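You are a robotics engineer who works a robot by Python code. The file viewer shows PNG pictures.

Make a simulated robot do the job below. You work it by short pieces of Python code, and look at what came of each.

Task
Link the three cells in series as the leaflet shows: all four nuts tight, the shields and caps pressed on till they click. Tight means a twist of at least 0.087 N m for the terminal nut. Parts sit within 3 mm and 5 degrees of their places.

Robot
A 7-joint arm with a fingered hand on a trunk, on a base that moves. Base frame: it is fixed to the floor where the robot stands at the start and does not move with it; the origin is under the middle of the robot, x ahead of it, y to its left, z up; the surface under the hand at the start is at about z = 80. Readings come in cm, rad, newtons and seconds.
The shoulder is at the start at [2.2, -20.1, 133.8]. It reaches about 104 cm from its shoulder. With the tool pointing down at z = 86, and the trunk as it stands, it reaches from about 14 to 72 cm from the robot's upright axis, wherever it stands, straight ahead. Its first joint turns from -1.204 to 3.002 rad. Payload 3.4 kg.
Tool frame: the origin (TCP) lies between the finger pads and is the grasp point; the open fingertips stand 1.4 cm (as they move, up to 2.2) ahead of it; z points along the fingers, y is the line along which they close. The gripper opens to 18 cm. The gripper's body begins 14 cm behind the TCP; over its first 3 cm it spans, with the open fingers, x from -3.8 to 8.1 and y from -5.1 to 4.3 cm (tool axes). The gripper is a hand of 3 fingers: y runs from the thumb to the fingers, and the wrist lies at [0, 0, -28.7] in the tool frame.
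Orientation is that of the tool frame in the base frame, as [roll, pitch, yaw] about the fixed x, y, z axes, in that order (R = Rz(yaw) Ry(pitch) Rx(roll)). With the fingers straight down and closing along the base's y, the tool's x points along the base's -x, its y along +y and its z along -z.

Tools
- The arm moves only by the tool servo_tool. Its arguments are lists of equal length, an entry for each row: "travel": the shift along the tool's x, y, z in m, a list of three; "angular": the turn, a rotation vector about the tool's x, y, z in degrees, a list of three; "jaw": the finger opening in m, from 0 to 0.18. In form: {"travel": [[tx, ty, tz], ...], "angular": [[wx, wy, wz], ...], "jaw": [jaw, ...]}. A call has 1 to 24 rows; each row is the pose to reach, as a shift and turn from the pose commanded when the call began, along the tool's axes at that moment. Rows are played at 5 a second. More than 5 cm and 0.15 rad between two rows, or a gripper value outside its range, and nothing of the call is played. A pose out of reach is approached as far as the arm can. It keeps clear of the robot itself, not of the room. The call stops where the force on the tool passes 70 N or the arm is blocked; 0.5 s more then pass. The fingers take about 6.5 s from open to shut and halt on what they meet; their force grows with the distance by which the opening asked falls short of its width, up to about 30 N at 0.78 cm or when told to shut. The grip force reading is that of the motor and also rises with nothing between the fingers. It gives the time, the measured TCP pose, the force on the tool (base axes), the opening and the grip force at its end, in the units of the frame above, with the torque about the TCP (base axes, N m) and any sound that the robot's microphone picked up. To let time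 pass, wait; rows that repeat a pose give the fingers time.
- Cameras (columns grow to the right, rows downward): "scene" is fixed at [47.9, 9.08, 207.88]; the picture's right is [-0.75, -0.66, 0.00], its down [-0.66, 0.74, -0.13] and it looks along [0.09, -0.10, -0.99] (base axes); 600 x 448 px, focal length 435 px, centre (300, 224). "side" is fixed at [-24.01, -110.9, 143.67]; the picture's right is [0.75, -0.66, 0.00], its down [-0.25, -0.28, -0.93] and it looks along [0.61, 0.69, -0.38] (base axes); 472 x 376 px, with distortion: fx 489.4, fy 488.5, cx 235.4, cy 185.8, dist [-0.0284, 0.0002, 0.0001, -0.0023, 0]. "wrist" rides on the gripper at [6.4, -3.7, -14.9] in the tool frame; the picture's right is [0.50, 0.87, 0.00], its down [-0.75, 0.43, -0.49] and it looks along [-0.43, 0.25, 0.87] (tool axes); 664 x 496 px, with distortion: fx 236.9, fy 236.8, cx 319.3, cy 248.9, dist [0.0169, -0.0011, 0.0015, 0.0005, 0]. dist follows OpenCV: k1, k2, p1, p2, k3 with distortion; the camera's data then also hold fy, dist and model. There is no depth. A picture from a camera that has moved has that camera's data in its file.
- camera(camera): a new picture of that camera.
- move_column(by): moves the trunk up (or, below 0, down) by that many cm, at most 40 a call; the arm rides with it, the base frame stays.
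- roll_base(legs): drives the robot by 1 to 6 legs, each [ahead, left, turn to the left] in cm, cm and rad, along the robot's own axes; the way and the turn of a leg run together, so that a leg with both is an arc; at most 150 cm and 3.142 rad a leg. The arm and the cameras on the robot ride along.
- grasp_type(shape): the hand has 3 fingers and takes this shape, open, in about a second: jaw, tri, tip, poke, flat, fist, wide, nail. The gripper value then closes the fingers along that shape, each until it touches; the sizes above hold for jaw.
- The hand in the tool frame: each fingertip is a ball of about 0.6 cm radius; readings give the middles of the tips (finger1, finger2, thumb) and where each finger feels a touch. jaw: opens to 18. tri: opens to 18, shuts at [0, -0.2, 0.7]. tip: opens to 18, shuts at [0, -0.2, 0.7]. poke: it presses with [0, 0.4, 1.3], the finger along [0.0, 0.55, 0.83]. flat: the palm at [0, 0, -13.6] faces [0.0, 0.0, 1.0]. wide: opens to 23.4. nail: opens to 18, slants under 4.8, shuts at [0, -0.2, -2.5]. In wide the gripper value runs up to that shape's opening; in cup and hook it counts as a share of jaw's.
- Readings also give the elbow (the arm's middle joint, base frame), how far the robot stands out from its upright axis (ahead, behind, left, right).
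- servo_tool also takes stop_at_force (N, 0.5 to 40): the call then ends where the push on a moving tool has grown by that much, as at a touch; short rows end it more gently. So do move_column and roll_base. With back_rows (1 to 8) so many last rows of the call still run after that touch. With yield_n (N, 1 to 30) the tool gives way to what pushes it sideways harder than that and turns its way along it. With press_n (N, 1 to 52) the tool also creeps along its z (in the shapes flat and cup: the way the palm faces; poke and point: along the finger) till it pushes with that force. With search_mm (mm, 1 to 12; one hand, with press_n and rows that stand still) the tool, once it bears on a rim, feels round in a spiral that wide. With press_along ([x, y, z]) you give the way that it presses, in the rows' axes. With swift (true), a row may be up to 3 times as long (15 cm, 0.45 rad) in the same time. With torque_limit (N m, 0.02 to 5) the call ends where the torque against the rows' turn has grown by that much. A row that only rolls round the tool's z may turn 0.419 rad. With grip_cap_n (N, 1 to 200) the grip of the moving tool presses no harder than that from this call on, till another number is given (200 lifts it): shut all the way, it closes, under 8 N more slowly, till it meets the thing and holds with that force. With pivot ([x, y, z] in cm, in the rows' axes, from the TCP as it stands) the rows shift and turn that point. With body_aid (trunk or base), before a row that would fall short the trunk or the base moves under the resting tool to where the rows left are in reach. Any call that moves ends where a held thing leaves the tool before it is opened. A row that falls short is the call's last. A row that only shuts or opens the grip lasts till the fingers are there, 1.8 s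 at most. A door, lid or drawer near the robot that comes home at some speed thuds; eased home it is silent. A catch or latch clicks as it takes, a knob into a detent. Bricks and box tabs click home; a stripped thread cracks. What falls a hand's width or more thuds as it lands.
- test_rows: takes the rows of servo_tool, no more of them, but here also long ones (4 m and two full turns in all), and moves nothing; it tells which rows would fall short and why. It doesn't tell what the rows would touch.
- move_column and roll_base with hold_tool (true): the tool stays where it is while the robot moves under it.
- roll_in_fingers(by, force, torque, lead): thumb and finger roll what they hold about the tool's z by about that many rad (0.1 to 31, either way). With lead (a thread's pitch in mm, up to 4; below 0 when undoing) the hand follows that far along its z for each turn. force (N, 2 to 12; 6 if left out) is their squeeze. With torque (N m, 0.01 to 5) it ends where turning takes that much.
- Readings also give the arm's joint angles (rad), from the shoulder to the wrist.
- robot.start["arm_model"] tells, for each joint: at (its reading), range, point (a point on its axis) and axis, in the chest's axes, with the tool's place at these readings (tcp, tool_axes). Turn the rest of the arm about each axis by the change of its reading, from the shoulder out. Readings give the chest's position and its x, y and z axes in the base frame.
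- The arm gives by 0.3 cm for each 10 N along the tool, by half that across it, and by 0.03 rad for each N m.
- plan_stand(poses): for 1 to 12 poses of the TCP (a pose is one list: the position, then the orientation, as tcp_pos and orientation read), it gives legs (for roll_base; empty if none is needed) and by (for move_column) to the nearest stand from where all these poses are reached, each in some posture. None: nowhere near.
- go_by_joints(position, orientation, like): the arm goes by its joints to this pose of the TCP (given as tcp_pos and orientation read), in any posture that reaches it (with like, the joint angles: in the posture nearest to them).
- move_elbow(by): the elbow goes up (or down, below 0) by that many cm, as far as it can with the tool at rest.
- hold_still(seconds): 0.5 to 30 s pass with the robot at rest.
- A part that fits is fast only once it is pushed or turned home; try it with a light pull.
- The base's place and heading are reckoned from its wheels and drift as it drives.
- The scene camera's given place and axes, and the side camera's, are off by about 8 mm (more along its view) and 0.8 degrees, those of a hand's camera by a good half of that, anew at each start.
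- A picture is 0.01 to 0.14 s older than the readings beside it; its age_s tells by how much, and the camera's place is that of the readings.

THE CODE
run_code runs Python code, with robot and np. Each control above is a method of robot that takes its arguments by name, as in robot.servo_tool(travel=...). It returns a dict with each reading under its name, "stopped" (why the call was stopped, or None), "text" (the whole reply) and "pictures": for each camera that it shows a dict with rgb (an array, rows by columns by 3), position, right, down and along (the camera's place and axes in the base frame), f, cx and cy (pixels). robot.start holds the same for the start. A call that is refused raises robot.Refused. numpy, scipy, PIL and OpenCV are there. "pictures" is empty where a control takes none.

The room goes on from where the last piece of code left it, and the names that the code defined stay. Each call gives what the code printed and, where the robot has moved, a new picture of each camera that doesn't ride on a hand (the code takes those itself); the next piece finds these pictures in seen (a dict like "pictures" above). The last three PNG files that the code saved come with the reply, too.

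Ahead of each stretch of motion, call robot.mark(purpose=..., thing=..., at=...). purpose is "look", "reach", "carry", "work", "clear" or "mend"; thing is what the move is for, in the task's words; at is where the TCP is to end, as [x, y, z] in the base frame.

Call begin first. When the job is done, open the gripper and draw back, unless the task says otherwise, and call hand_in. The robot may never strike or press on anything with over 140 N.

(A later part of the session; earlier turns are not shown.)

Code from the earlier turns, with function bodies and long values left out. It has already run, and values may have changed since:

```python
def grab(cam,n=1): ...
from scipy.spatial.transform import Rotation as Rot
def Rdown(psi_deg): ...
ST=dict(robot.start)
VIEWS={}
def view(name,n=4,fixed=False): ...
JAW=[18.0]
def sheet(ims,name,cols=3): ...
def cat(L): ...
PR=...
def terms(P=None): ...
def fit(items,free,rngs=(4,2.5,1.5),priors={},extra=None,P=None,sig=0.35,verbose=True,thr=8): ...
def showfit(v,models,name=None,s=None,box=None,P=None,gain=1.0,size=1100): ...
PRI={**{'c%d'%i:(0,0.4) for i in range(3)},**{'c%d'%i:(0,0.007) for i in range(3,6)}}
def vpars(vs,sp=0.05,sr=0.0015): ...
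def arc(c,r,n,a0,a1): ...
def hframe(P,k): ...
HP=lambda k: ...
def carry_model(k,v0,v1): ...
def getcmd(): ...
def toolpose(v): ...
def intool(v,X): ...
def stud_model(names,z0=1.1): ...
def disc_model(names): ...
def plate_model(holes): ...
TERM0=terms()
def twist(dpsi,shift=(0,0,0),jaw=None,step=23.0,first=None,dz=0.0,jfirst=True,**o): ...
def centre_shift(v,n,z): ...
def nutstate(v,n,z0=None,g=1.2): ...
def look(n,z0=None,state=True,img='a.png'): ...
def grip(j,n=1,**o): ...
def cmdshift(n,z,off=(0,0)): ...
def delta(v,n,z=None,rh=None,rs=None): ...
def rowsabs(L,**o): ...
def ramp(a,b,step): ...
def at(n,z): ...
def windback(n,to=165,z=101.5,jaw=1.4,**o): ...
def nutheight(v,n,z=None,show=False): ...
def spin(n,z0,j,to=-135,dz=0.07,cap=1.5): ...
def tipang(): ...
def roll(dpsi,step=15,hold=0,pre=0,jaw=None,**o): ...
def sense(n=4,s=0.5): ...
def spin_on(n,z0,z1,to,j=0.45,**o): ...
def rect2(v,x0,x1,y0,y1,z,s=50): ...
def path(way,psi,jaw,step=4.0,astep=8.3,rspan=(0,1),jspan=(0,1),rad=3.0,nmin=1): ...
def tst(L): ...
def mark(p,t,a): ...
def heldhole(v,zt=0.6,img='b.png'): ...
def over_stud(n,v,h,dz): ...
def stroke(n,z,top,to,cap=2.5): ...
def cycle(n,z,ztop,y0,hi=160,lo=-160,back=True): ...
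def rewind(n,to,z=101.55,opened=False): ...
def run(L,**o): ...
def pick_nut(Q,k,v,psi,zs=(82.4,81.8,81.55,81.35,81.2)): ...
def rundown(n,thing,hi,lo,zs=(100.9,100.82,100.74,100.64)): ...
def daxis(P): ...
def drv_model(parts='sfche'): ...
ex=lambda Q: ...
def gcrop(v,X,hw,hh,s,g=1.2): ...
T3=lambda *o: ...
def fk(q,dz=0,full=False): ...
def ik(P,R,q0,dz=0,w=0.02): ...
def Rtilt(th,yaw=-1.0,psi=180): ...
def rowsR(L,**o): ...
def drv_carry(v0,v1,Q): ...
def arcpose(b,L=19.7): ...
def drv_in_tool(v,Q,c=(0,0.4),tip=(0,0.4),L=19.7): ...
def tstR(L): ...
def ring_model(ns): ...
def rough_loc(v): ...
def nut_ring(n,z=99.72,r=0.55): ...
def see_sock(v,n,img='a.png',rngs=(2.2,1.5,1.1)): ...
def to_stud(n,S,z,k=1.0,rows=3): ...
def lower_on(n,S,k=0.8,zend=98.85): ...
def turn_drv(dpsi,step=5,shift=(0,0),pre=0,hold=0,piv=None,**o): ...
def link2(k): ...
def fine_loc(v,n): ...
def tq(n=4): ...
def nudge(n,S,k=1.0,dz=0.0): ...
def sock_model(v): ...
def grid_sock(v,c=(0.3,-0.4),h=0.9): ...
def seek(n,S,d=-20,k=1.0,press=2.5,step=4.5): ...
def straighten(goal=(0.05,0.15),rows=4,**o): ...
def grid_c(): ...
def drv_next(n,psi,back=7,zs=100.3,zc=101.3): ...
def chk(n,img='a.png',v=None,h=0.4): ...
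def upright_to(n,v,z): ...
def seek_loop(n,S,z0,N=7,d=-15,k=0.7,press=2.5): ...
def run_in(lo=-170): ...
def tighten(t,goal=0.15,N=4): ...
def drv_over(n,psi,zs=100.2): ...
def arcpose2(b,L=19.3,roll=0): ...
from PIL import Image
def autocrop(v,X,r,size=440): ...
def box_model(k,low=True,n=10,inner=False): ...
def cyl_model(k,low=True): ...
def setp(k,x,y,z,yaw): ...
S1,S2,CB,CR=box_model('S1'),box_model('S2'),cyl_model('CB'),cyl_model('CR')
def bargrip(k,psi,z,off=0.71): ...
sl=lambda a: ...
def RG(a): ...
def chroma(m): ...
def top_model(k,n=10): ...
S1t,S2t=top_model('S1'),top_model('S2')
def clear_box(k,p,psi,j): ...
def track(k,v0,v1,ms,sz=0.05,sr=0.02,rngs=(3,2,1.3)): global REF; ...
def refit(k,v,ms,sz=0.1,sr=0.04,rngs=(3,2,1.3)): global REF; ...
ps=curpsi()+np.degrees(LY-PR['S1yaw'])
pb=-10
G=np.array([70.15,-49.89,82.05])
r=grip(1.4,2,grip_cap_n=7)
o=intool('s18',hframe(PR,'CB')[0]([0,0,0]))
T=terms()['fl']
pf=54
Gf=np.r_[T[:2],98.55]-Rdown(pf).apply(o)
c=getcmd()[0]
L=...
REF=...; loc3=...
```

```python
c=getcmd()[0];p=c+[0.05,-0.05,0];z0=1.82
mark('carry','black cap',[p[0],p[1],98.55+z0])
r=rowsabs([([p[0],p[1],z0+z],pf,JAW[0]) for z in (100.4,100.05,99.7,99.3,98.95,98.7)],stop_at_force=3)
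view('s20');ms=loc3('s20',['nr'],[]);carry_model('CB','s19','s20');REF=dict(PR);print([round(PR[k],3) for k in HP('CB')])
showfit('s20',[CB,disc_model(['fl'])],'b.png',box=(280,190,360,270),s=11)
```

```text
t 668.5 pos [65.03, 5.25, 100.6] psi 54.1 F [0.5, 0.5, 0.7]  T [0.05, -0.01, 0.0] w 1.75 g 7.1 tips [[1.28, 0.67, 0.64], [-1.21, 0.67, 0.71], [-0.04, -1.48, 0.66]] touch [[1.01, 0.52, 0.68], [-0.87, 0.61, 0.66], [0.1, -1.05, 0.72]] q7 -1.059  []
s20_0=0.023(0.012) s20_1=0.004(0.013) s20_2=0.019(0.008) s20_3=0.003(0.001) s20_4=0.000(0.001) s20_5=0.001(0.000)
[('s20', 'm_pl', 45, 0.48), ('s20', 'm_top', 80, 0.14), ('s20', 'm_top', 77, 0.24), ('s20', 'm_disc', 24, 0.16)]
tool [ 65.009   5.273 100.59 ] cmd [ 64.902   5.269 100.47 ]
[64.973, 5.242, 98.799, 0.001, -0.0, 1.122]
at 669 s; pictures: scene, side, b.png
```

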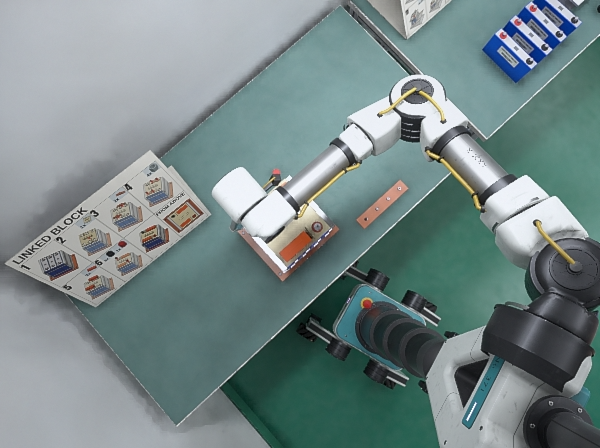

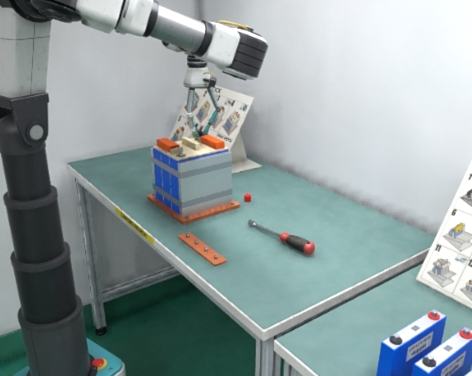

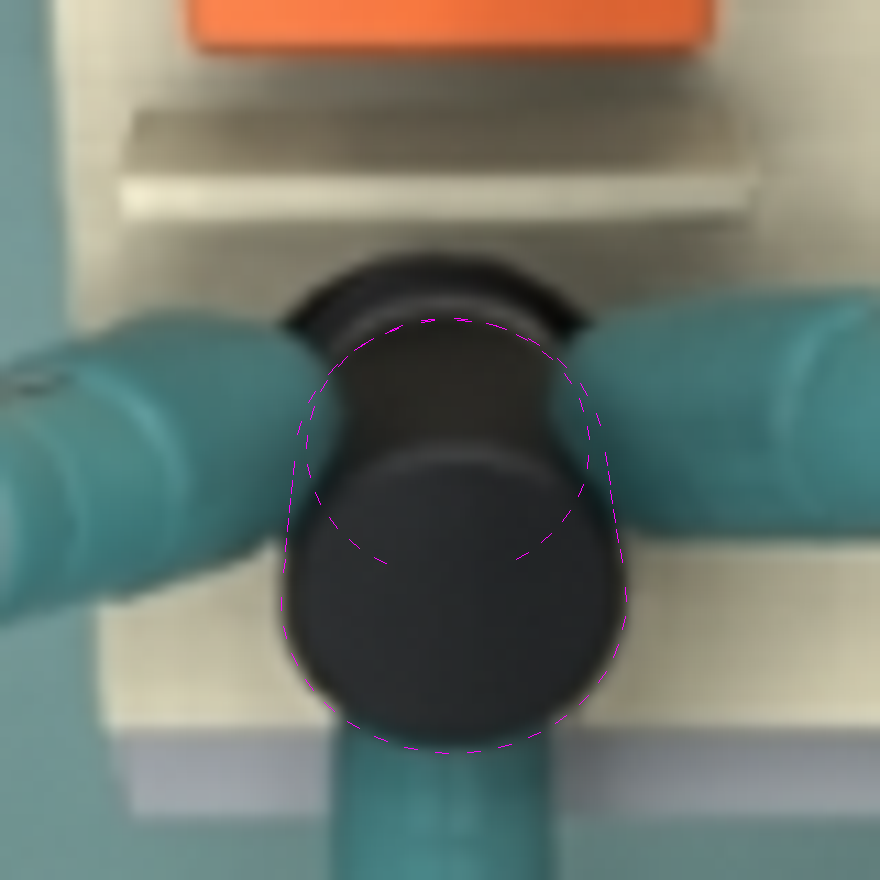

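```python
c=getcmd()[0];mark('work','black cap',[c[0],c[1],100.3])
r=rowsabs([([c[0]+0.02,c[1]+0.02,c[2]-z],pf,JAW[0]) for z in (0.15,0.3,0.45,0.58,0.68,0.76)],stop_at_force=12)
view('s21');ms=loc3('s21',['nr'],[]);PR.update(CBx=64.99,CBy=5.25,CBz=98.56,CBrx=0,CBry=0);REF=dict(PR)
showfit('s21',[CB],'b.png',box=(280,190,360,270),s=11,gain=1.3)
```

```text
t 670.0 pos [65.03, 5.3, 100.33] psi 54.1 F [-0.4, 1.4, 10.5]  T [0.01, 0.03, 0.01] w 1.89 g 6.8 tips [[1.28, 0.67, 0.64], [-1.18, 0.75, 0.63], [-0.04, -1.48, 0.66]] touch [[0.9, 0.51, 0.69], [-0.88, 0.64, 0.68], [0.15, -0.94, 0.68]] q7 -1.065  ['heard: snap']
s21_0=0.026(0.011) s21_1=0.041(0.013) s21_2=-0.100(0.007) s21_3=0.001(0.001) s21_4=0.002(0.001) s21_5=0.002(0.000)
[('s21', 'm_pl', 47, 0.49), ('s21', 'm_top', 80, 0.11), ('s21', 'm_top', 75, 0.12), ('s21', 'm_disc', 24, 0.23)]
tool [ 65.031   5.248 100.289] cmd [64.962  5.328 99.677]
at 670 s; pictures: scene, side, b.png
```

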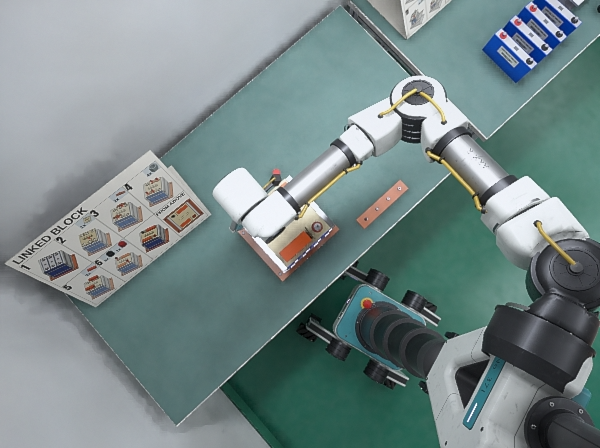

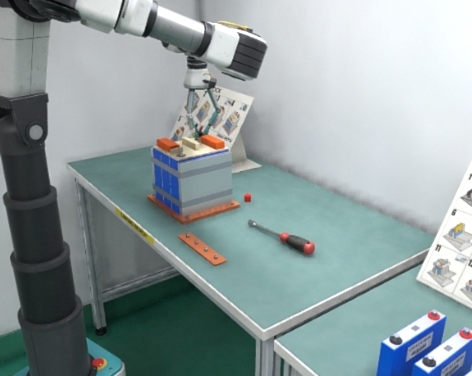

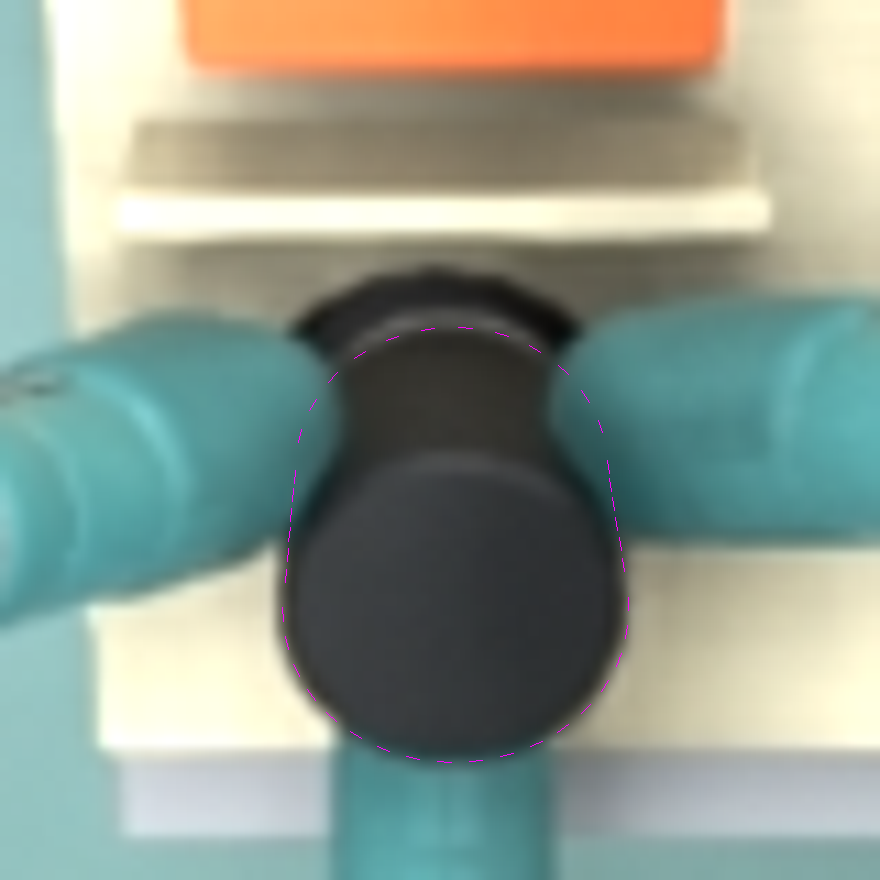

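```python
c=getcmd()[0];mark('work','black cap',c+[0,0,0.78])
r=rowsabs([(c+[0,0,z],pf,JAW[0]) for z in (0.38,0.65,0.78)],stop_at_force=14)
view('s22');ms=loc3('s22',['nr'],[])
showfit('s22',[CB],'b.png',box=(280,190,360,270),s=8,gain=1.3)
# room beside the block for the red cap
Bc=np.array([58.407,0.896]);Rb=Rot.from_euler('z',-0.103).as_matrix()[:2,:2]
def dblock(X): l=(np.array(X)[...,:2]-Bc)@Rb;return np.linalg.norm(np.maximum(np.abs(l)-[8.95,8.6],0),axis=-1)
G=np.array([PR['CRx'],PR['CRy'],82.05])
for pr in(60,70,80,90,100):
    K=[[6.8*np.cos(a),6.8*np.sin(a),-6] for a in np.radians([30,150,270])]+[[-3.8,4.3,-15],[3.8,4.3,-15],[0,4.3,-15],[8.1,-5.1,-15]]
    print(pr,dblock(G+Rdown(pr).apply(K)).round(1))
for v in['w17','w18']: print(VIEWS[v]['tcp'],Rot.from_matrix(VIEWS[v]['R']).as_euler('xyz'),dblock(VIEWS[v]['tcp']),dblock(G))
sheet([Image.fromarray(grab('side',4)['rgb'].astype(np.uint8)).crop((160,10,290,220)).resize((650,1050),Image.BICUBIC)],'a.png',1)
```

```text
t 670.9 pos [65.01, 5.32, 100.38] psi 54.0 F [1.3, 2.2, -1.9]  T [0.0, -0.04, 0.04] w 1.86 g 6.8 tips [[1.22, 0.73, 0.67], [-1.3, 0.82, 0.69], [-0.04, -1.48, 0.66]] touch [[0.92, 0.54, 0.71], [-0.89, 0.68, 0.58], [0.17, -1.06, 0.68]] q7 -1.059  []
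s22_0=0.094(0.012) s22_1=-0.002(0.013) s22_2=-0.105(0.007) s22_3=0.004(0.001) s22_4=0.001(0.001) s22_5=0.001(0.000)
[('s22', 'm_pl', 45, 0.47), ('s22', 'm_top', 80, 0.13), ('s22', 'm_top', 75, 0.21), ('s22', 'm_disc', 24, 0.21)]
tool [ 65.      5.249 100.381] cmd [ 64.962   5.287 100.473]
60 [ 4.1  5.1 12.4  3.5  1.8  1.9 12. ]
70 [ 5.1  4.  12.5  2.6  2.8  1.7 12.7]
80 [ 6.1  2.9 12.6  1.8  3.8  1.5 13.4]
90 [ 7.   1.8 12.6  1.2  4.7  1.6 14. ]
100 [ 7.9  0.9 12.4  0.7  5.6  2.1 14.5]
[78.34 -4.76 78.64] [ 3.135  0.002 -1.297] 11.458897315593404 5.82868019935479
[78.44 -4.6  78.25] [ 3.141  0.002 -1.295] 11.541916458323175 5.82868019935479
at 671 s; pictures: scene, side, b.png, a.png
```

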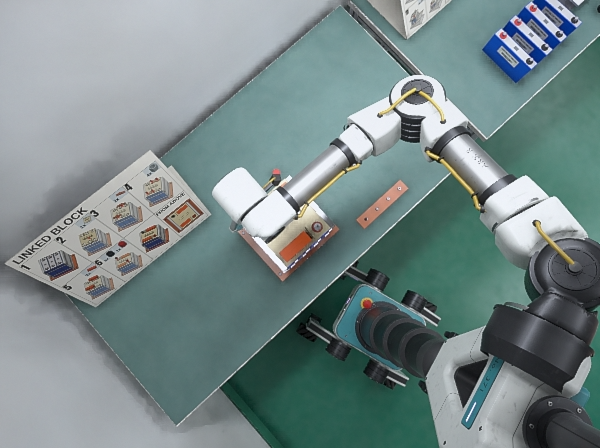

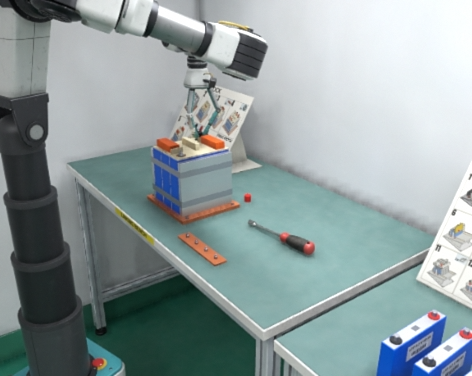

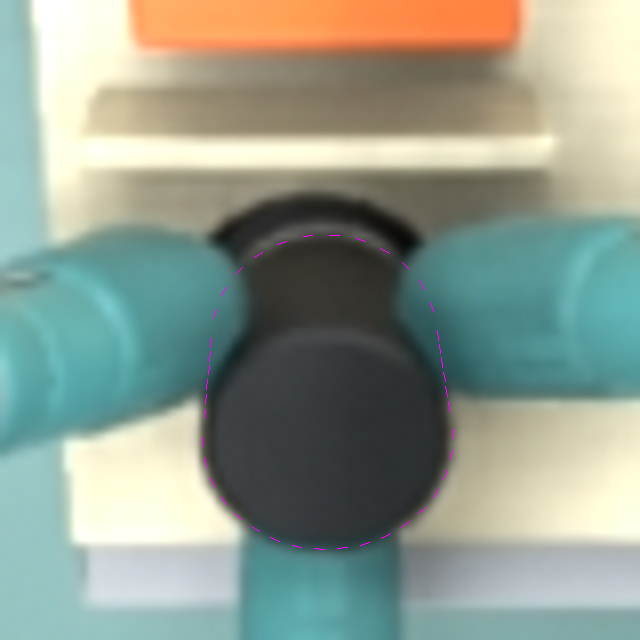

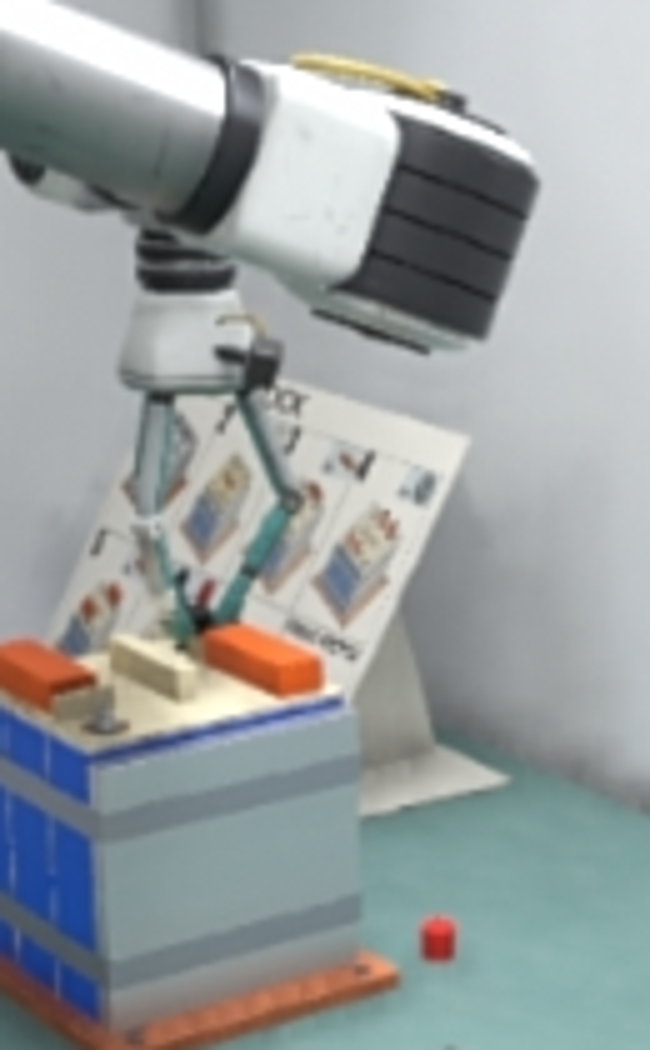

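```python
c=getcmd()[0];mark('clear','black cap',c+[0,0,3.5])
r=rowsabs([(c+[0.02,0.03,-0.05],pf,3.1)]*2)
pr=68
L=path([c+[0,0,4.4],[G[0]+0.3,G[1],104],[G[0],G[1],85.3]],pr,3.6,step=4.0,rspan=(0.12,0.5),jspan=(0.12,0.3),rad=3)
for l in L: print(np.round(l[0],1),round(l[1]),round(float(dblock(l[0])),1))
if not r['stopped'] and not any(ST.get('touch') or []) and tst(L+[(G,pr,3.6)]):
    mark('reach','red cap',G);run(L)
    view('s23');REF=dict(PR);print([round(PR[k],3) for k in['CRx','CRy']]);CRc=chroma(cyl_model('CR'));Q3=dict(PR);fit([('s23',CR)],['CRx','CRy'],rngs=(4,2,1.5),P=Q3)
    showfit('s23',[CR],'a.png',box=(0,0,664,496),s=2,P=Q3)
```

```text
t 672.3 pos [65.02, 5.35, 100.5] psi 54.0 F [-0.3, 0.2, 0.3]  T [-0.02, -0.02, -0.01] w 3.04 g 0.0 tips [[1.82, 1.13, 0.88], [-1.95, 1.13, 0.75], [0.0, -2.19, 0.68]] touch None q7 -1.059  []
[ 65.    5.3 102.4] 54 0.0
[ 66.    3.3 104.7] 55 0.0
[ 67.7  -0.1 104.6] 59 0.4
[ 69.5  -3.4 104.4] 62 2.5
[ 71.2  -6.7 104.2] 66 4.5
[ 72.4  -9.2 102.1] 68 6.0
[72.4 -9.3 98.4] 68 6.0
[72.4 -9.3 94.6] 68 6.0
[72.3 -9.3 90.9] 68 5.9
[72.2 -9.3 87.2] 68 5.9
[72.2 -9.3 85.3] 68 5.8
12 every row is in reach
fingertips at the last pose, as now bent (base frame): [[70.5, -10.5, 81.2], [71.9, -7.1, 81.3], [74.2, -10.0, 81.3]]
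t 675.1 pos [72.06, -9.27, 85.38] psi 67.9 F [-0.4, 0.0, 0.1]  T [-0.05, -0.02, 0.02] w 3.61 g 0.2 tips [[2.03, 1.19, 0.77], [-2.1, 1.2, 0.77], [0.0, -2.41, 0.64]] touch None q7 -1.696  []
[72.213, -9.272]
CRx=72.266(0.006) CRy=-9.377(0.009)
[('s23', 'm_cyl', 42, 0.11)]
at 675 s; pictures: scene, side, a.png
```

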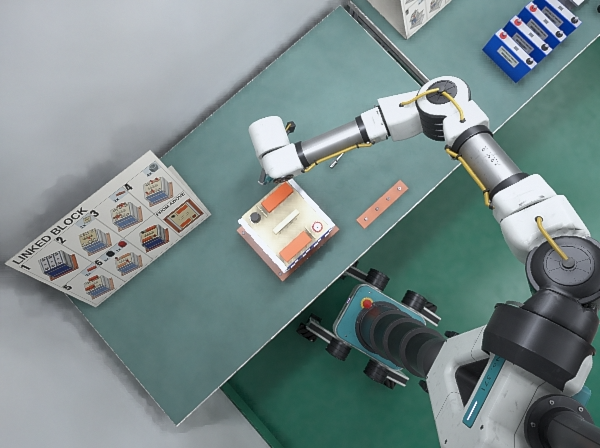

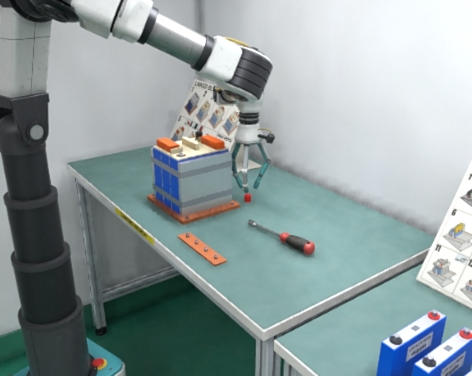

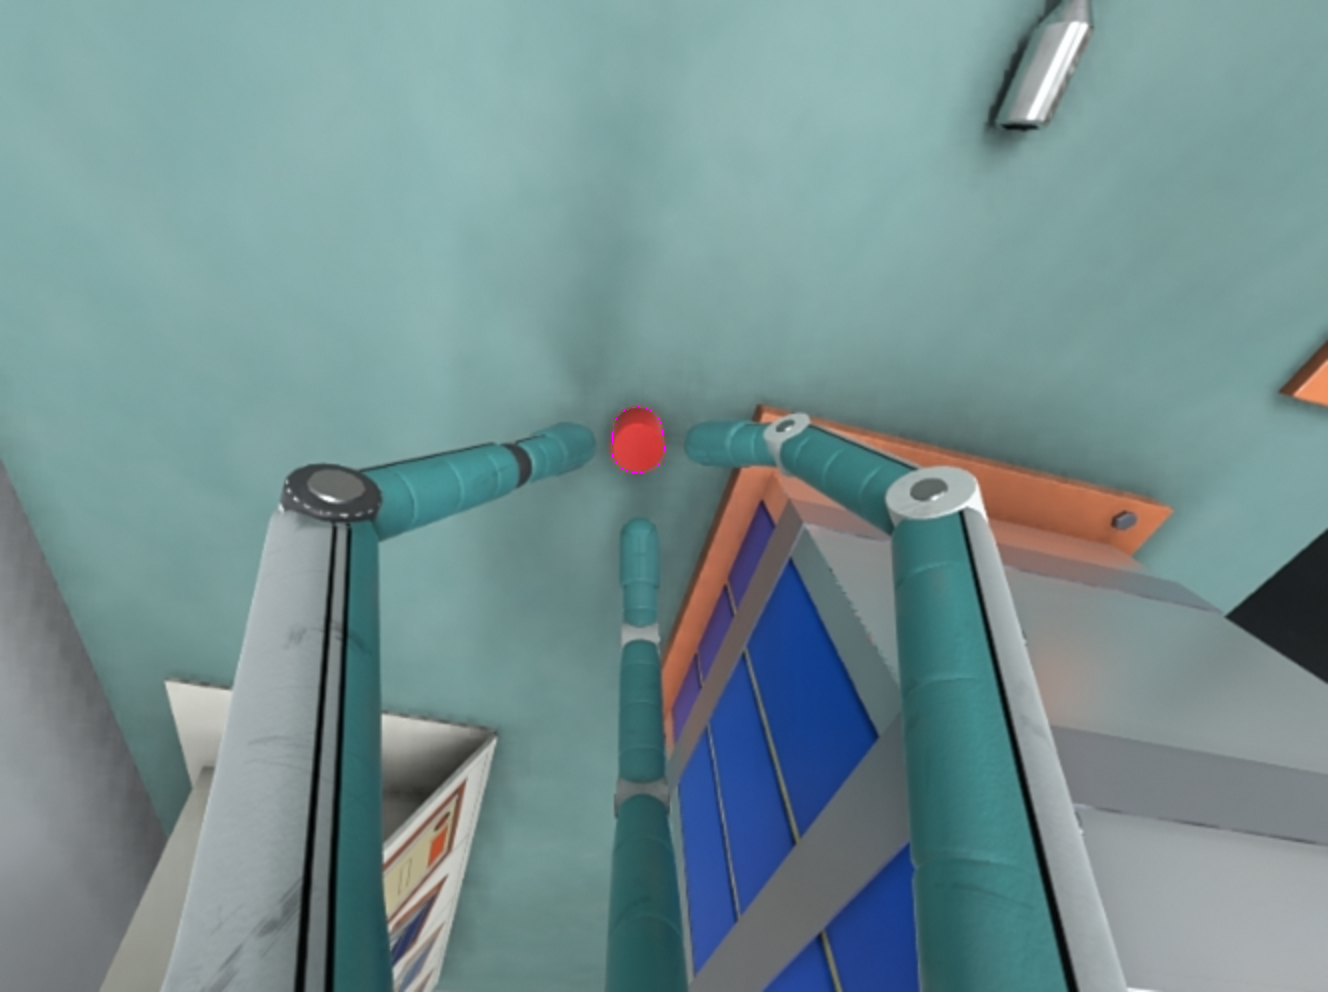

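```python
PR.update(CRx=Q3['CRx'],CRy=Q3['CRy']);G=np.array([72.27,-9.35,82.0]);mark('reach','red cap',G)
run(path([G],pr,3.2,step=1.2),stop_at_force=4);r=grip(1.4,2,grip_cap_n=7)
view('s24');REF=dict(PR)
def nomask(v): VIEWS[v]['fm']=np.zeros(VIEWS[v]['rgb'].shape[:2],bool)
def cap_model(k):
    # top rim all round, and the foot's edge between the two near fingers
    def m_cap(P,cam):
        F,Rm=hframe(P,k);F0,R0=hframe(REF,k);cl=(cam-F0([0,0,0]))@R0;r,h=P['Cr'],P['Ch'];a=np.arctan2(cl[1],cl[0])
        X,T=cat([arc([0,0,h],r,20,a+1.6,a+2*np.pi-1.6),arc([0,0,0],r,7,a-0.55,a+0.55)]);return F(X),T@Rm.T
    return m_cap
CRh=cap_model('CR');nomask('s24');fit([('s24',CRh)],['CRx','CRy'],rngs=(3,2,1.5));o=intool('s24',hframe(PR,'CR')[0]([0,0,0]));print(o)
showfit('s24',[CR],'a.png',box=(270,175,370,275),s=8)
```

```text
t 676.8 pos [72.16, -9.33, 82.08] psi 67.9 F [-0.1, 0.9, -0.2]  T [0.01, 0.01, -0.03] w 3.32 g 0.1 tips [[2.02, 1.16, 0.87], [-1.98, 1.2, 0.7], [0.06, -2.3, 0.71]] touch None q7 -1.723  []
t 678.0 pos [72.17, -9.3, 82.09] psi 67.9 F [-0.3, -0.4, 0.0] [-0.06, 0.0, -0.02] T [-0.01, -0.01, 0.0] w 2.12 g 7.1 tips [[1.29, 0.77, 0.68], [-1.18, 0.71, 0.73], [0.01, -1.51, 0.63]] touch [[0.83, 0.56, 0.63], [-0.79, 0.44, 0.53], [0.06, -1.17, 0.46]] q7 -1.723  []
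CRx=72.185(0.010) CRy=-9.462(0.010)
[('s24', 'm_cap', 27, 0.31)]
[ 0.033 -0.083  1.974]
at 678 s; pictures: scene, side, a.png
```

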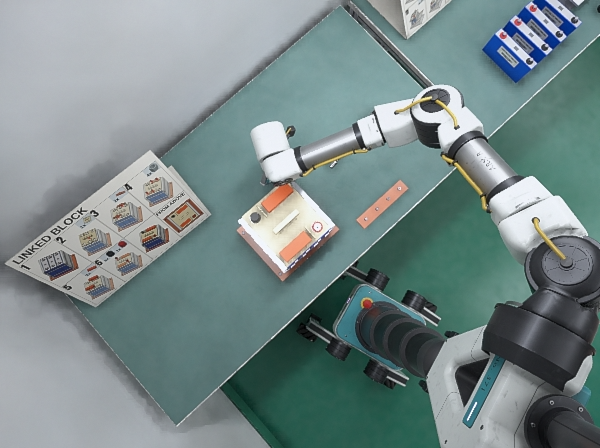

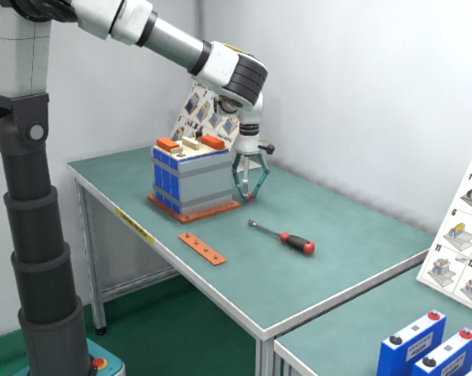

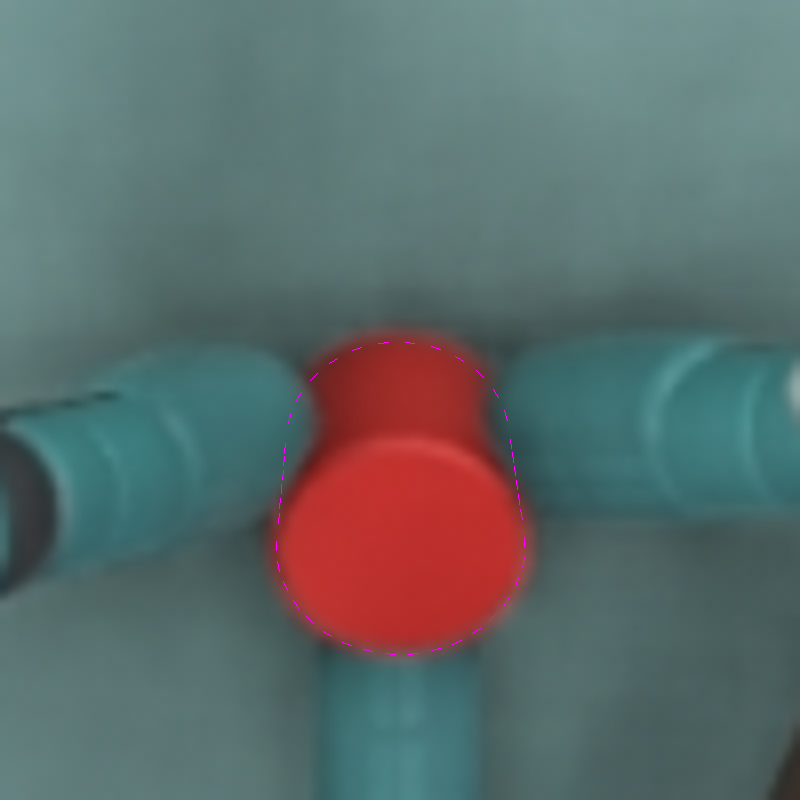

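```python
T=terms()['nr'];pn=114;Gn=np.r_[T[:2],98.55]-Rdown(pn).apply(o);Gn[0]-=0.04;print(Gn)
c=getcmd()[0];L=[(c+[0,0,0.8],pr,JAW[0])]+path([[c[0],c[1],104.6],[Gn[0],Gn[1],104.4],[Gn[0],Gn[1],102.8]],pn,JAW[0],step=4.0,rspan=(0.42,0.95))
for l in L: print(np.round(l[0],1),round(l[1]))
if tst(L+[(Gn-[0,0,0.7],pn,JAW[0])]):
    mark('carry','red cap',Gn);run(L)
    view('s25');ms=loc3('s25',[],[]);carry_model('CR','s24','s25');REF=dict(PR);print([round(PR[k],3) for k in HP('CR')],ST['joint angles'])
    showfit('s25',ms+[CR,CB],'a.png',box=(0,0,664,496),s=2);showfit('s25',[CR,disc_model(['nr']),stud_model(['nr'])],'b.png',box=(280,190,360,270),s=11)
```

```text
[ 51.701  -3.458 100.524]
[72.3 -9.4 82.8] 68
[72.3 -9.4 84. ] 68
[72.3 -9.4 88. ] 68
[72.3 -9.4 92. ] 68
[72.3 -9.4 96. ] 68
[ 72.3  -9.4 100. ] 68
[ 71.6  -9.2 103.8] 75
[ 67.9  -8.1 104.6] 83
[ 64.1  -7.  104.5] 91
[ 60.3  -5.9 104.5] 99
[ 56.4  -4.8 104.4] 107
[ 52.6  -3.7 104.2] 114
[ 51.7  -3.5 102.8] 114
14 every row is in reach
fingertips at the last pose, as now bent (base frame): [[51.5, -5.0, 99.1], [50.6, -2.6, 99.1], [53.1, -2.9, 99.2]]
t 681.2 pos [51.63, -3.44, 102.91] psi 114.1 F [0.2, -0.2, -0.5]  T [-0.04, 0.0, 0.0] w 2.07 g 6.9 tips [[1.35, 0.73, 0.72], [-1.18, 0.71, 0.73], [0.01, -1.51, 0.63]] touch [[0.91, 0.62, 0.6], [-0.78, 0.52, 0.59], [0.18, -1.05, 0.46]] q7 -1.866  []
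s25_0=-0.008(0.016) s25_1=-0.007(0.020) s25_2=0.017(0.010) s25_3=0.000(0.001) s25_4=0.001(0.001) s25_5=0.000(0.001)
[('s25', 'm_pl', 59, 0.38), ('s25', 'm_top', 80, 0.16), ('s25', 'm_top', 44, 0.09)]
tool [ 51.617  -3.525 102.946] cmd [ 51.721  -3.421 102.827]
[51.712, -3.522, 100.972, -0.007, -0.006, 0.807] [1.105, 0.894, -1.459, 2.414, 1.183, -1.62, -1.866]
at 681 s; pictures: scene, side, a.png, b.png
```

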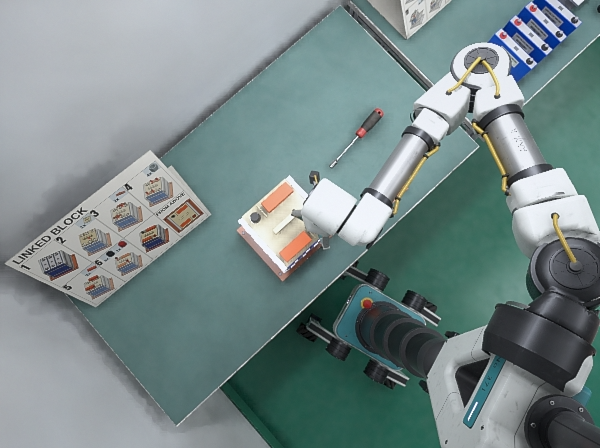

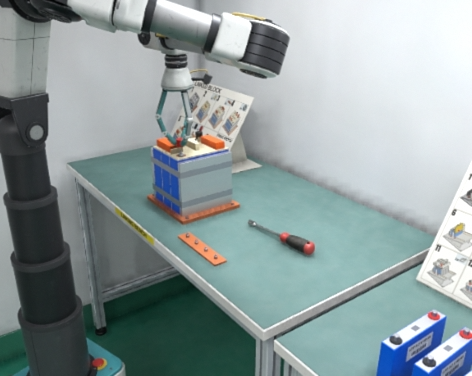

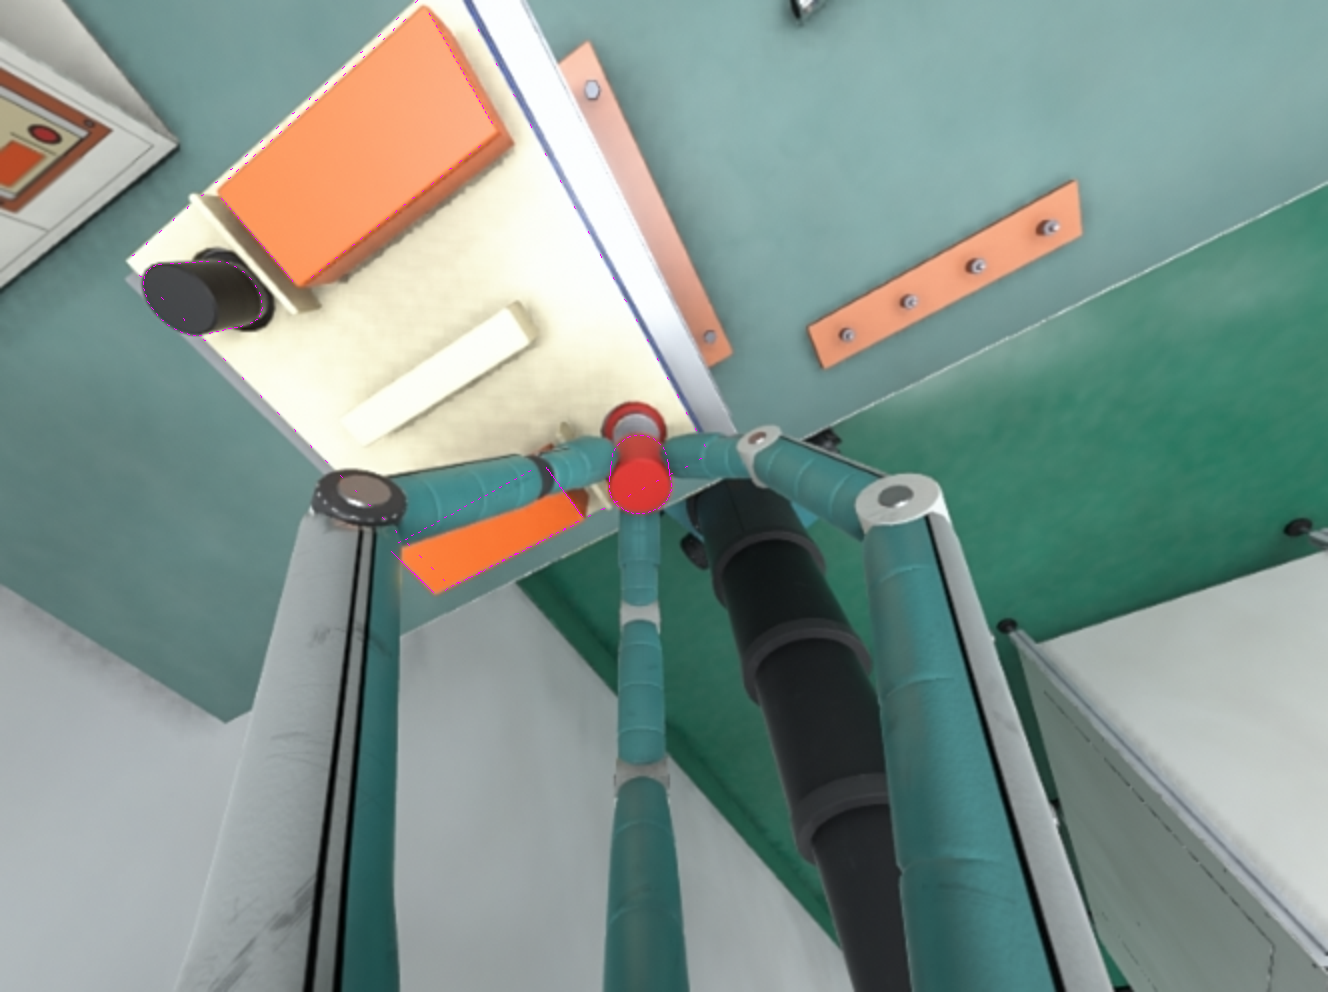

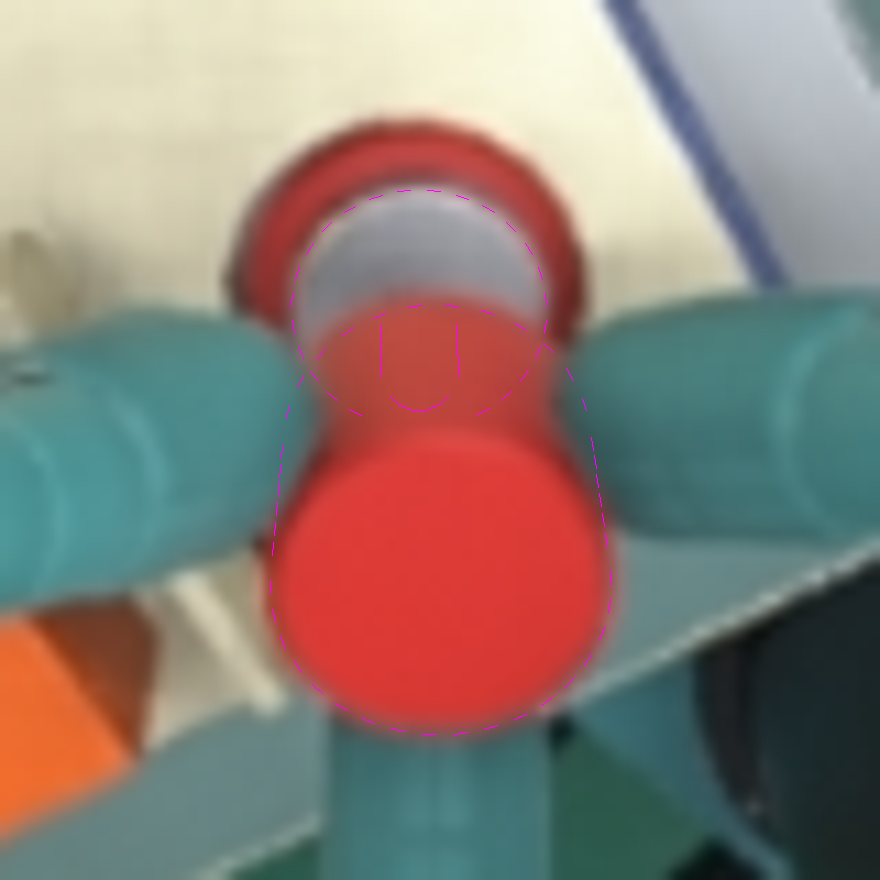

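```python
c=getcmd()[0];p=c+[0.05,0.04,0];z0=1.95
mark('carry','red cap',[p[0],p[1],98.55+z0])
r=rowsabs([([p[0],p[1],z0+z],pn,JAW[0]) for z in (100.4,100.05,99.7,99.3,98.95,98.7)],stop_at_force=3)
view('s26');ms=loc3('s26',[],[]);carry_model('CR','s25','s26');REF=dict(PR);print([round(PR[k],3) for k in HP('CR')])
showfit('s26',[CR,disc_model(['nr'])],'b.png',box=(280,190,360,270),s=10)
```

```text
t 682.7 pos [51.74, -3.33, 101.7] psi 114.1 F [0.7, -0.4, 0.3]  T [0.0, 0.0, 0.02] w 1.99 g 7.0 tips [[1.33, 0.58, 0.69], [-1.13, 0.6, 0.55], [0.04, -1.54, 0.75]] touch [[0.99, 0.46, 0.55], [-0.76, 0.44, 0.65], [0.1, -1.23, 0.55]] q7 -1.874 stopped in row 5: the force on the tool changed by as much as was asked; the commanded pose now lies on the row's line, as far along as the tool got []
s26_0=-0.027(0.014) s26_1=0.002(0.019) s26_2=-0.041(0.010) s26_3=-0.001(0.001) s26_4=0.002(0.001) s26_5=0.002(0.001)
[('s26', 'm_pl', 57, 0.58), ('s26', 'm_top', 77, 0.14), ('s26', 'm_top', 46, 0.17)]
tool [ 51.716  -3.565 101.782] cmd [ 51.724  -3.409 101.697]
[51.805, -3.561, 99.808, -0.005, -0.004, 0.806]
at 683 s; pictures: scene, side, b.png
```

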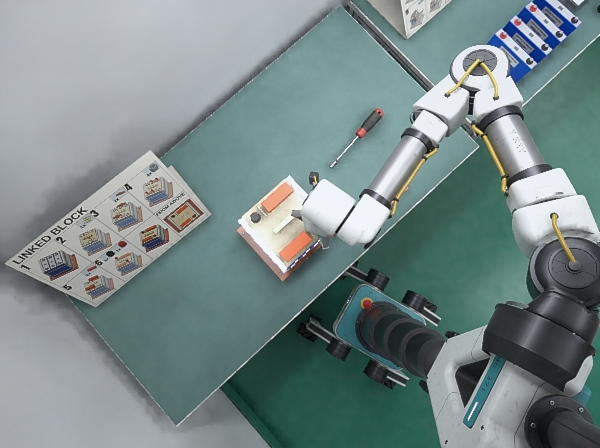

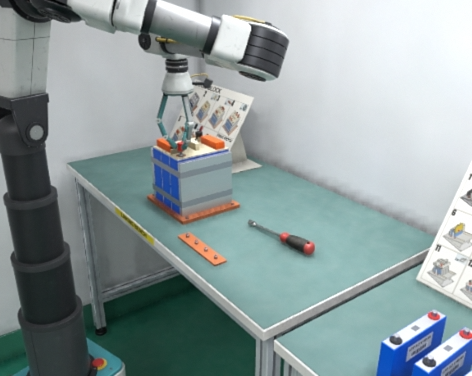

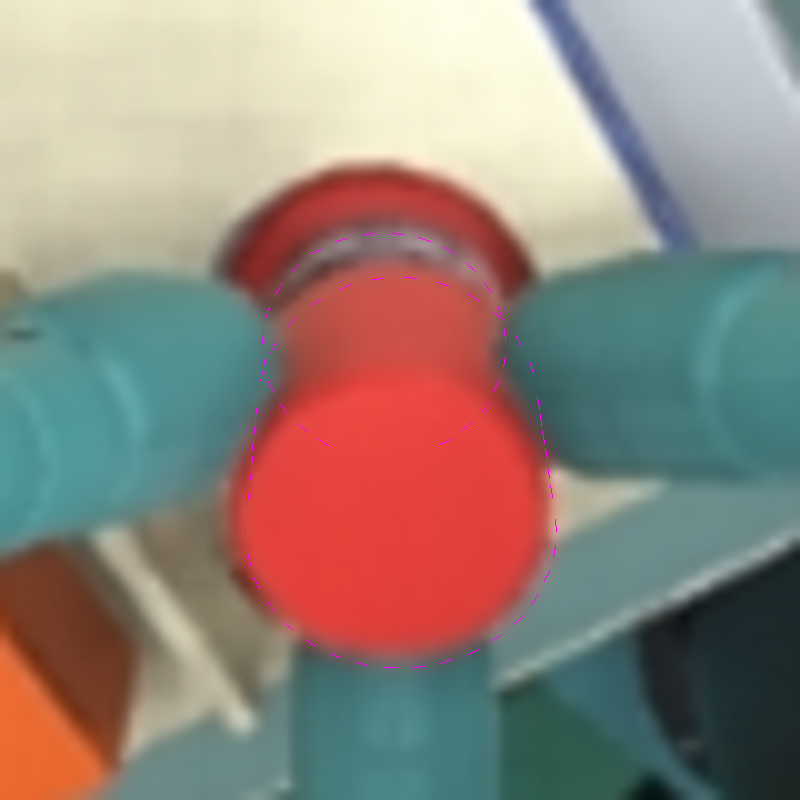

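```python
view('s27',n=8)
def hole_model(n):
    def m_hole(P,cam):
        a=np.arctan2(*(cam-TERM0[n])[1::-1]);return arc([P['hx_'],P['hy_'],98.27],P['hr_'],16,a-1.15,a+1.15)
    return m_hole
def disc2(n):
    def m_d(P,cam):
        a=np.arctan2(*(cam-TERM0[n])[1::-1]);return arc([P['dx_'],P['dy_'],98.546],0.988,16,a-1.7,a+1.7)
    return m_d
def Lum(a): a=a.astype(np.float32);return np.repeat((a@np.array([.299,.587,.114],np.float32))[...,None],3,2)
T=terms()['nr'];PR.update(hx_=T[0]+0.05,hy_=T[1]+0.05,hr_=1.4,dx_=T[0],dy_=T[1]);H=hole_model('nr');H.img=Lum;D2=disc2('nr')
fit([('s25',H),('s25',D2)],['hx_','hy_','dx_','dy_'],rngs=(2,1.3));print('stud',T)
for v in['s26','s27']:
    if v=='s27': ms=loc3(v,[],[])
    Q3=dict(PR);fit([(v,H)],['hx_','hy_'],rngs=(2,1.3),P=Q3)
    fm=VIEWS[v]['fm'];nomask(v);REF=dict(PR)
    fit([(v,CRh)],['CRx','CRy','CRrx','CRry','Cr'],rngs=(3,2,1.3),P=Q3,priors=dict(CRrx=(0,.1),CRry=(0,.1)));VIEWS[v]['fm']=fm
    F,Rm=hframe(Q3,'CR');print(v,'foot',F([0,0,0]),'top',F([0,0,2.07]))
Q5=dict(PR);carry_model('CR','s26','s25');Q4=dict(PR);PR.update(Q5);REF=dict(Q4);fm=VIEWS['s25']['fm'];nomask('s25');fit([('s25',CRh)],['CRx','CRy','CRrx','CRry','Cr'],rngs=(3,2,1.3),P=Q4,priors=dict(CRrx=(0,.1),CRry=(0,.1)));VIEWS['s25']['fm']=fm;F,Rm=hframe(Q4,'CR');print('s25 foot',F([0,0,0]),'top',F([0,0,2.07]));REF=dict(PR)
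sheet([showfit('s25',[CRh,H,D2],box=(285,190,355,265),s=9,P=Q4),showfit('s27',[CRh,H,D2],box=(285,190,355,265),s=9,P=Q3)],'b.png',2)
```

```text
hx_=51.926(0.011) hy_=-3.410(0.012) dx_=51.852(0.012) dy_=-3.475(0.012)
[('s25', 'm_hole', 16, 0.05), ('s25', 'm_d', 14, 0.11)]
stud [51.829 -3.454 97.836]
hx_=51.930(0.012) hy_=-3.414(0.013)
[('s26', 'm_hole', 14, 0.07)]
CRx=51.925(0.034) CRy=-3.611(0.036) CRrx=-0.034(0.036) CRry=0.004(0.021) Cr=1.070(0.014)
[('s26', 'm_cap', 27, 0.08)]
s26 foot [51.925 -3.611 99.808] top [ 51.881  -3.556 101.877]
s27_0=-0.027(0.014) s27_1=0.002(0.019) s27_2=-0.041(0.010) s27_3=-0.000(0.001) s27_4=0.002(0.001) s27_5=0.002(0.001)
[('s27', 'm_pl', 57, 0.63), ('s27', 'm_top', 77, 0.14), ('s27', 'm_top', 46, 0.19)]
tool [ 51.717  -3.564 101.781] cmd [ 51.724  -3.409 101.697]
hx_=51.930(0.012) hy_=-3.413(0.013)
[('s27', 'm_hole', 14, 0.07)]
CRx=51.922(0.034) CRy=-3.610(0.035) CRrx=-0.029(0.035) CRry=0.006(0.021) Cr=1.072(0.014)
[('s27', 'm_cap', 27, 0.07)]
s27 foot [51.922 -3.61  99.808] top [ 51.887  -3.56  101.877]
CRx=51.774(0.034) CRy=-3.532(0.034) CRrx=-0.021(0.036) CRry=-0.016(0.021) Cr=1.100(0.014)
[('s25', 'm_cap', 27, 0.07)]
s25 foot [ 51.774  -3.532 100.972] top [ 51.721  -3.527 103.042]
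at 683 s; pictures: b.png
```

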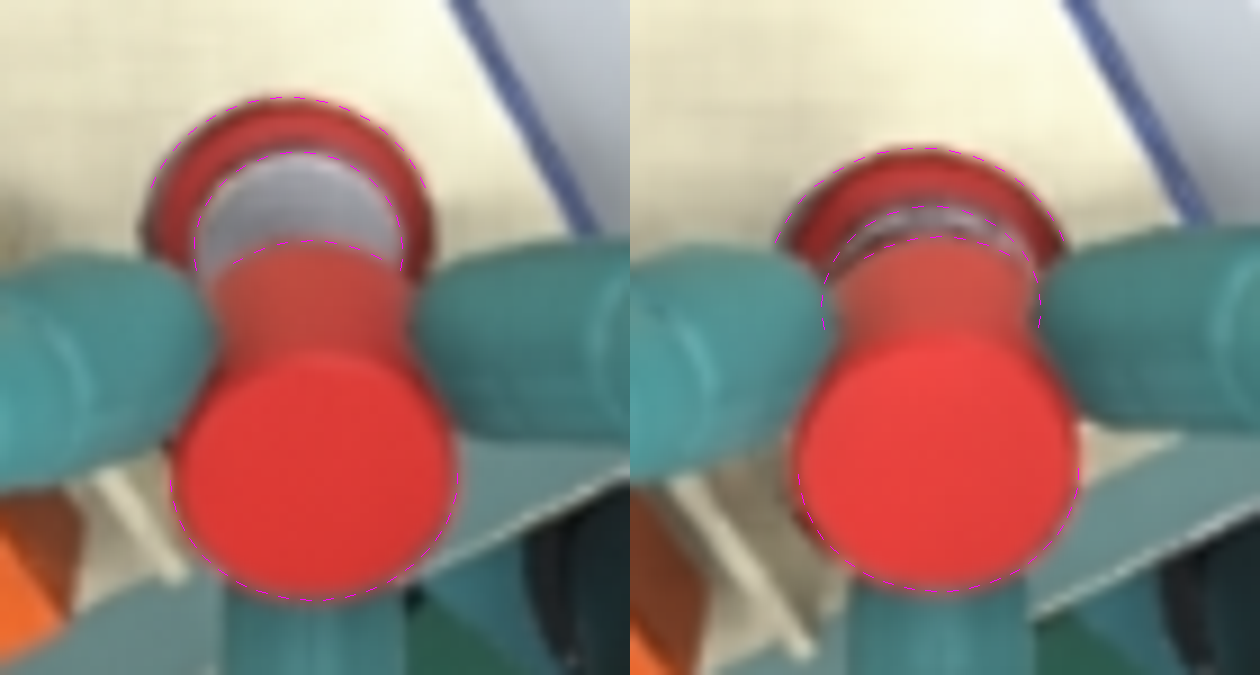

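```python
c=getcmd()[0];p=c+[-0.02,0.11,0]
mark('carry','red cap',[p[0],p[1],98.55+z0])
r=rowsabs([([p[0],p[1],z],pn,JAW[0]) for z in (c[2]+0.04,c[2]-0.08,c[2]-0.25,c[2]-0.5,c[2]-0.8,100.65)],stop_at_force=4)
def capfit(v,z):
    global REF
    ms=loc3(v,[],[]);t=toolpose(v)[0];PR.update(CRx=t[0]+0.15,CRy=t[1],CRz=t[2]-z if z<5 else z,CRrx=0,CRry=0);REF=dict(PR);Q3=dict(PR);fm=VIEWS[v]['fm'];nomask(v)
    fit([(v,CRh)],['CRx','CRy','CRrx','CRry','Cr'],rngs=(3,2,1.3),P=Q3,priors=dict(CRrx=(0,.1),CRry=(0,.1)));VIEWS[v]['fm']=fm
    F,Rm=hframe(Q3,'CR');print(v,'foot',F([0,0,0]),'top',F([0,0,2.07]));showfit(v,[CRh,H],'b.png',box=(285,190,355,265),s=9,P=Q3)
view('s28');capfit('s28',1.95)
```

```text
t 684.4 pos [51.75, -3.34, 100.66] psi 114.1 F [0.5, -0.1, 0.3]  T [0.0, -0.02, 0.0] w 1.99 g 4.5 tips [[1.23, 0.69, 0.73], [-1.24, 0.49, 0.67], [0.04, -1.54, 0.75]] touch [[0.92, 0.45, 0.62], [-0.76, 0.53, 0.65], [0.1, -1.3, 0.66]] q7 -1.88  []
s28_0=-0.048(0.012) s28_1=-0.097(0.017) s28_2=0.025(0.009) s28_3=-0.000(0.001) s28_4=0.001(0.001) s28_5=0.001(0.001)
[('s28', 'm_pl', 49, 0.06), ('s28', 'm_top', 72, 0.22), ('s28', 'm_top', 45, 0.14)]
tool [ 51.669  -3.441 100.736] cmd [ 51.72   -3.373 100.717]
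CRx=51.790(0.035) CRy=-3.439(0.033) CRrx=0.002(0.035) CRry=0.021(0.021) Cr=1.086(0.015)
[('s28', 'm_cap', 27, 0.07)]
s28 foot [51.79  -3.439 98.786] top [ 51.825  -3.41  100.856]
at 684 s; pictures: scene, side, b.png
```

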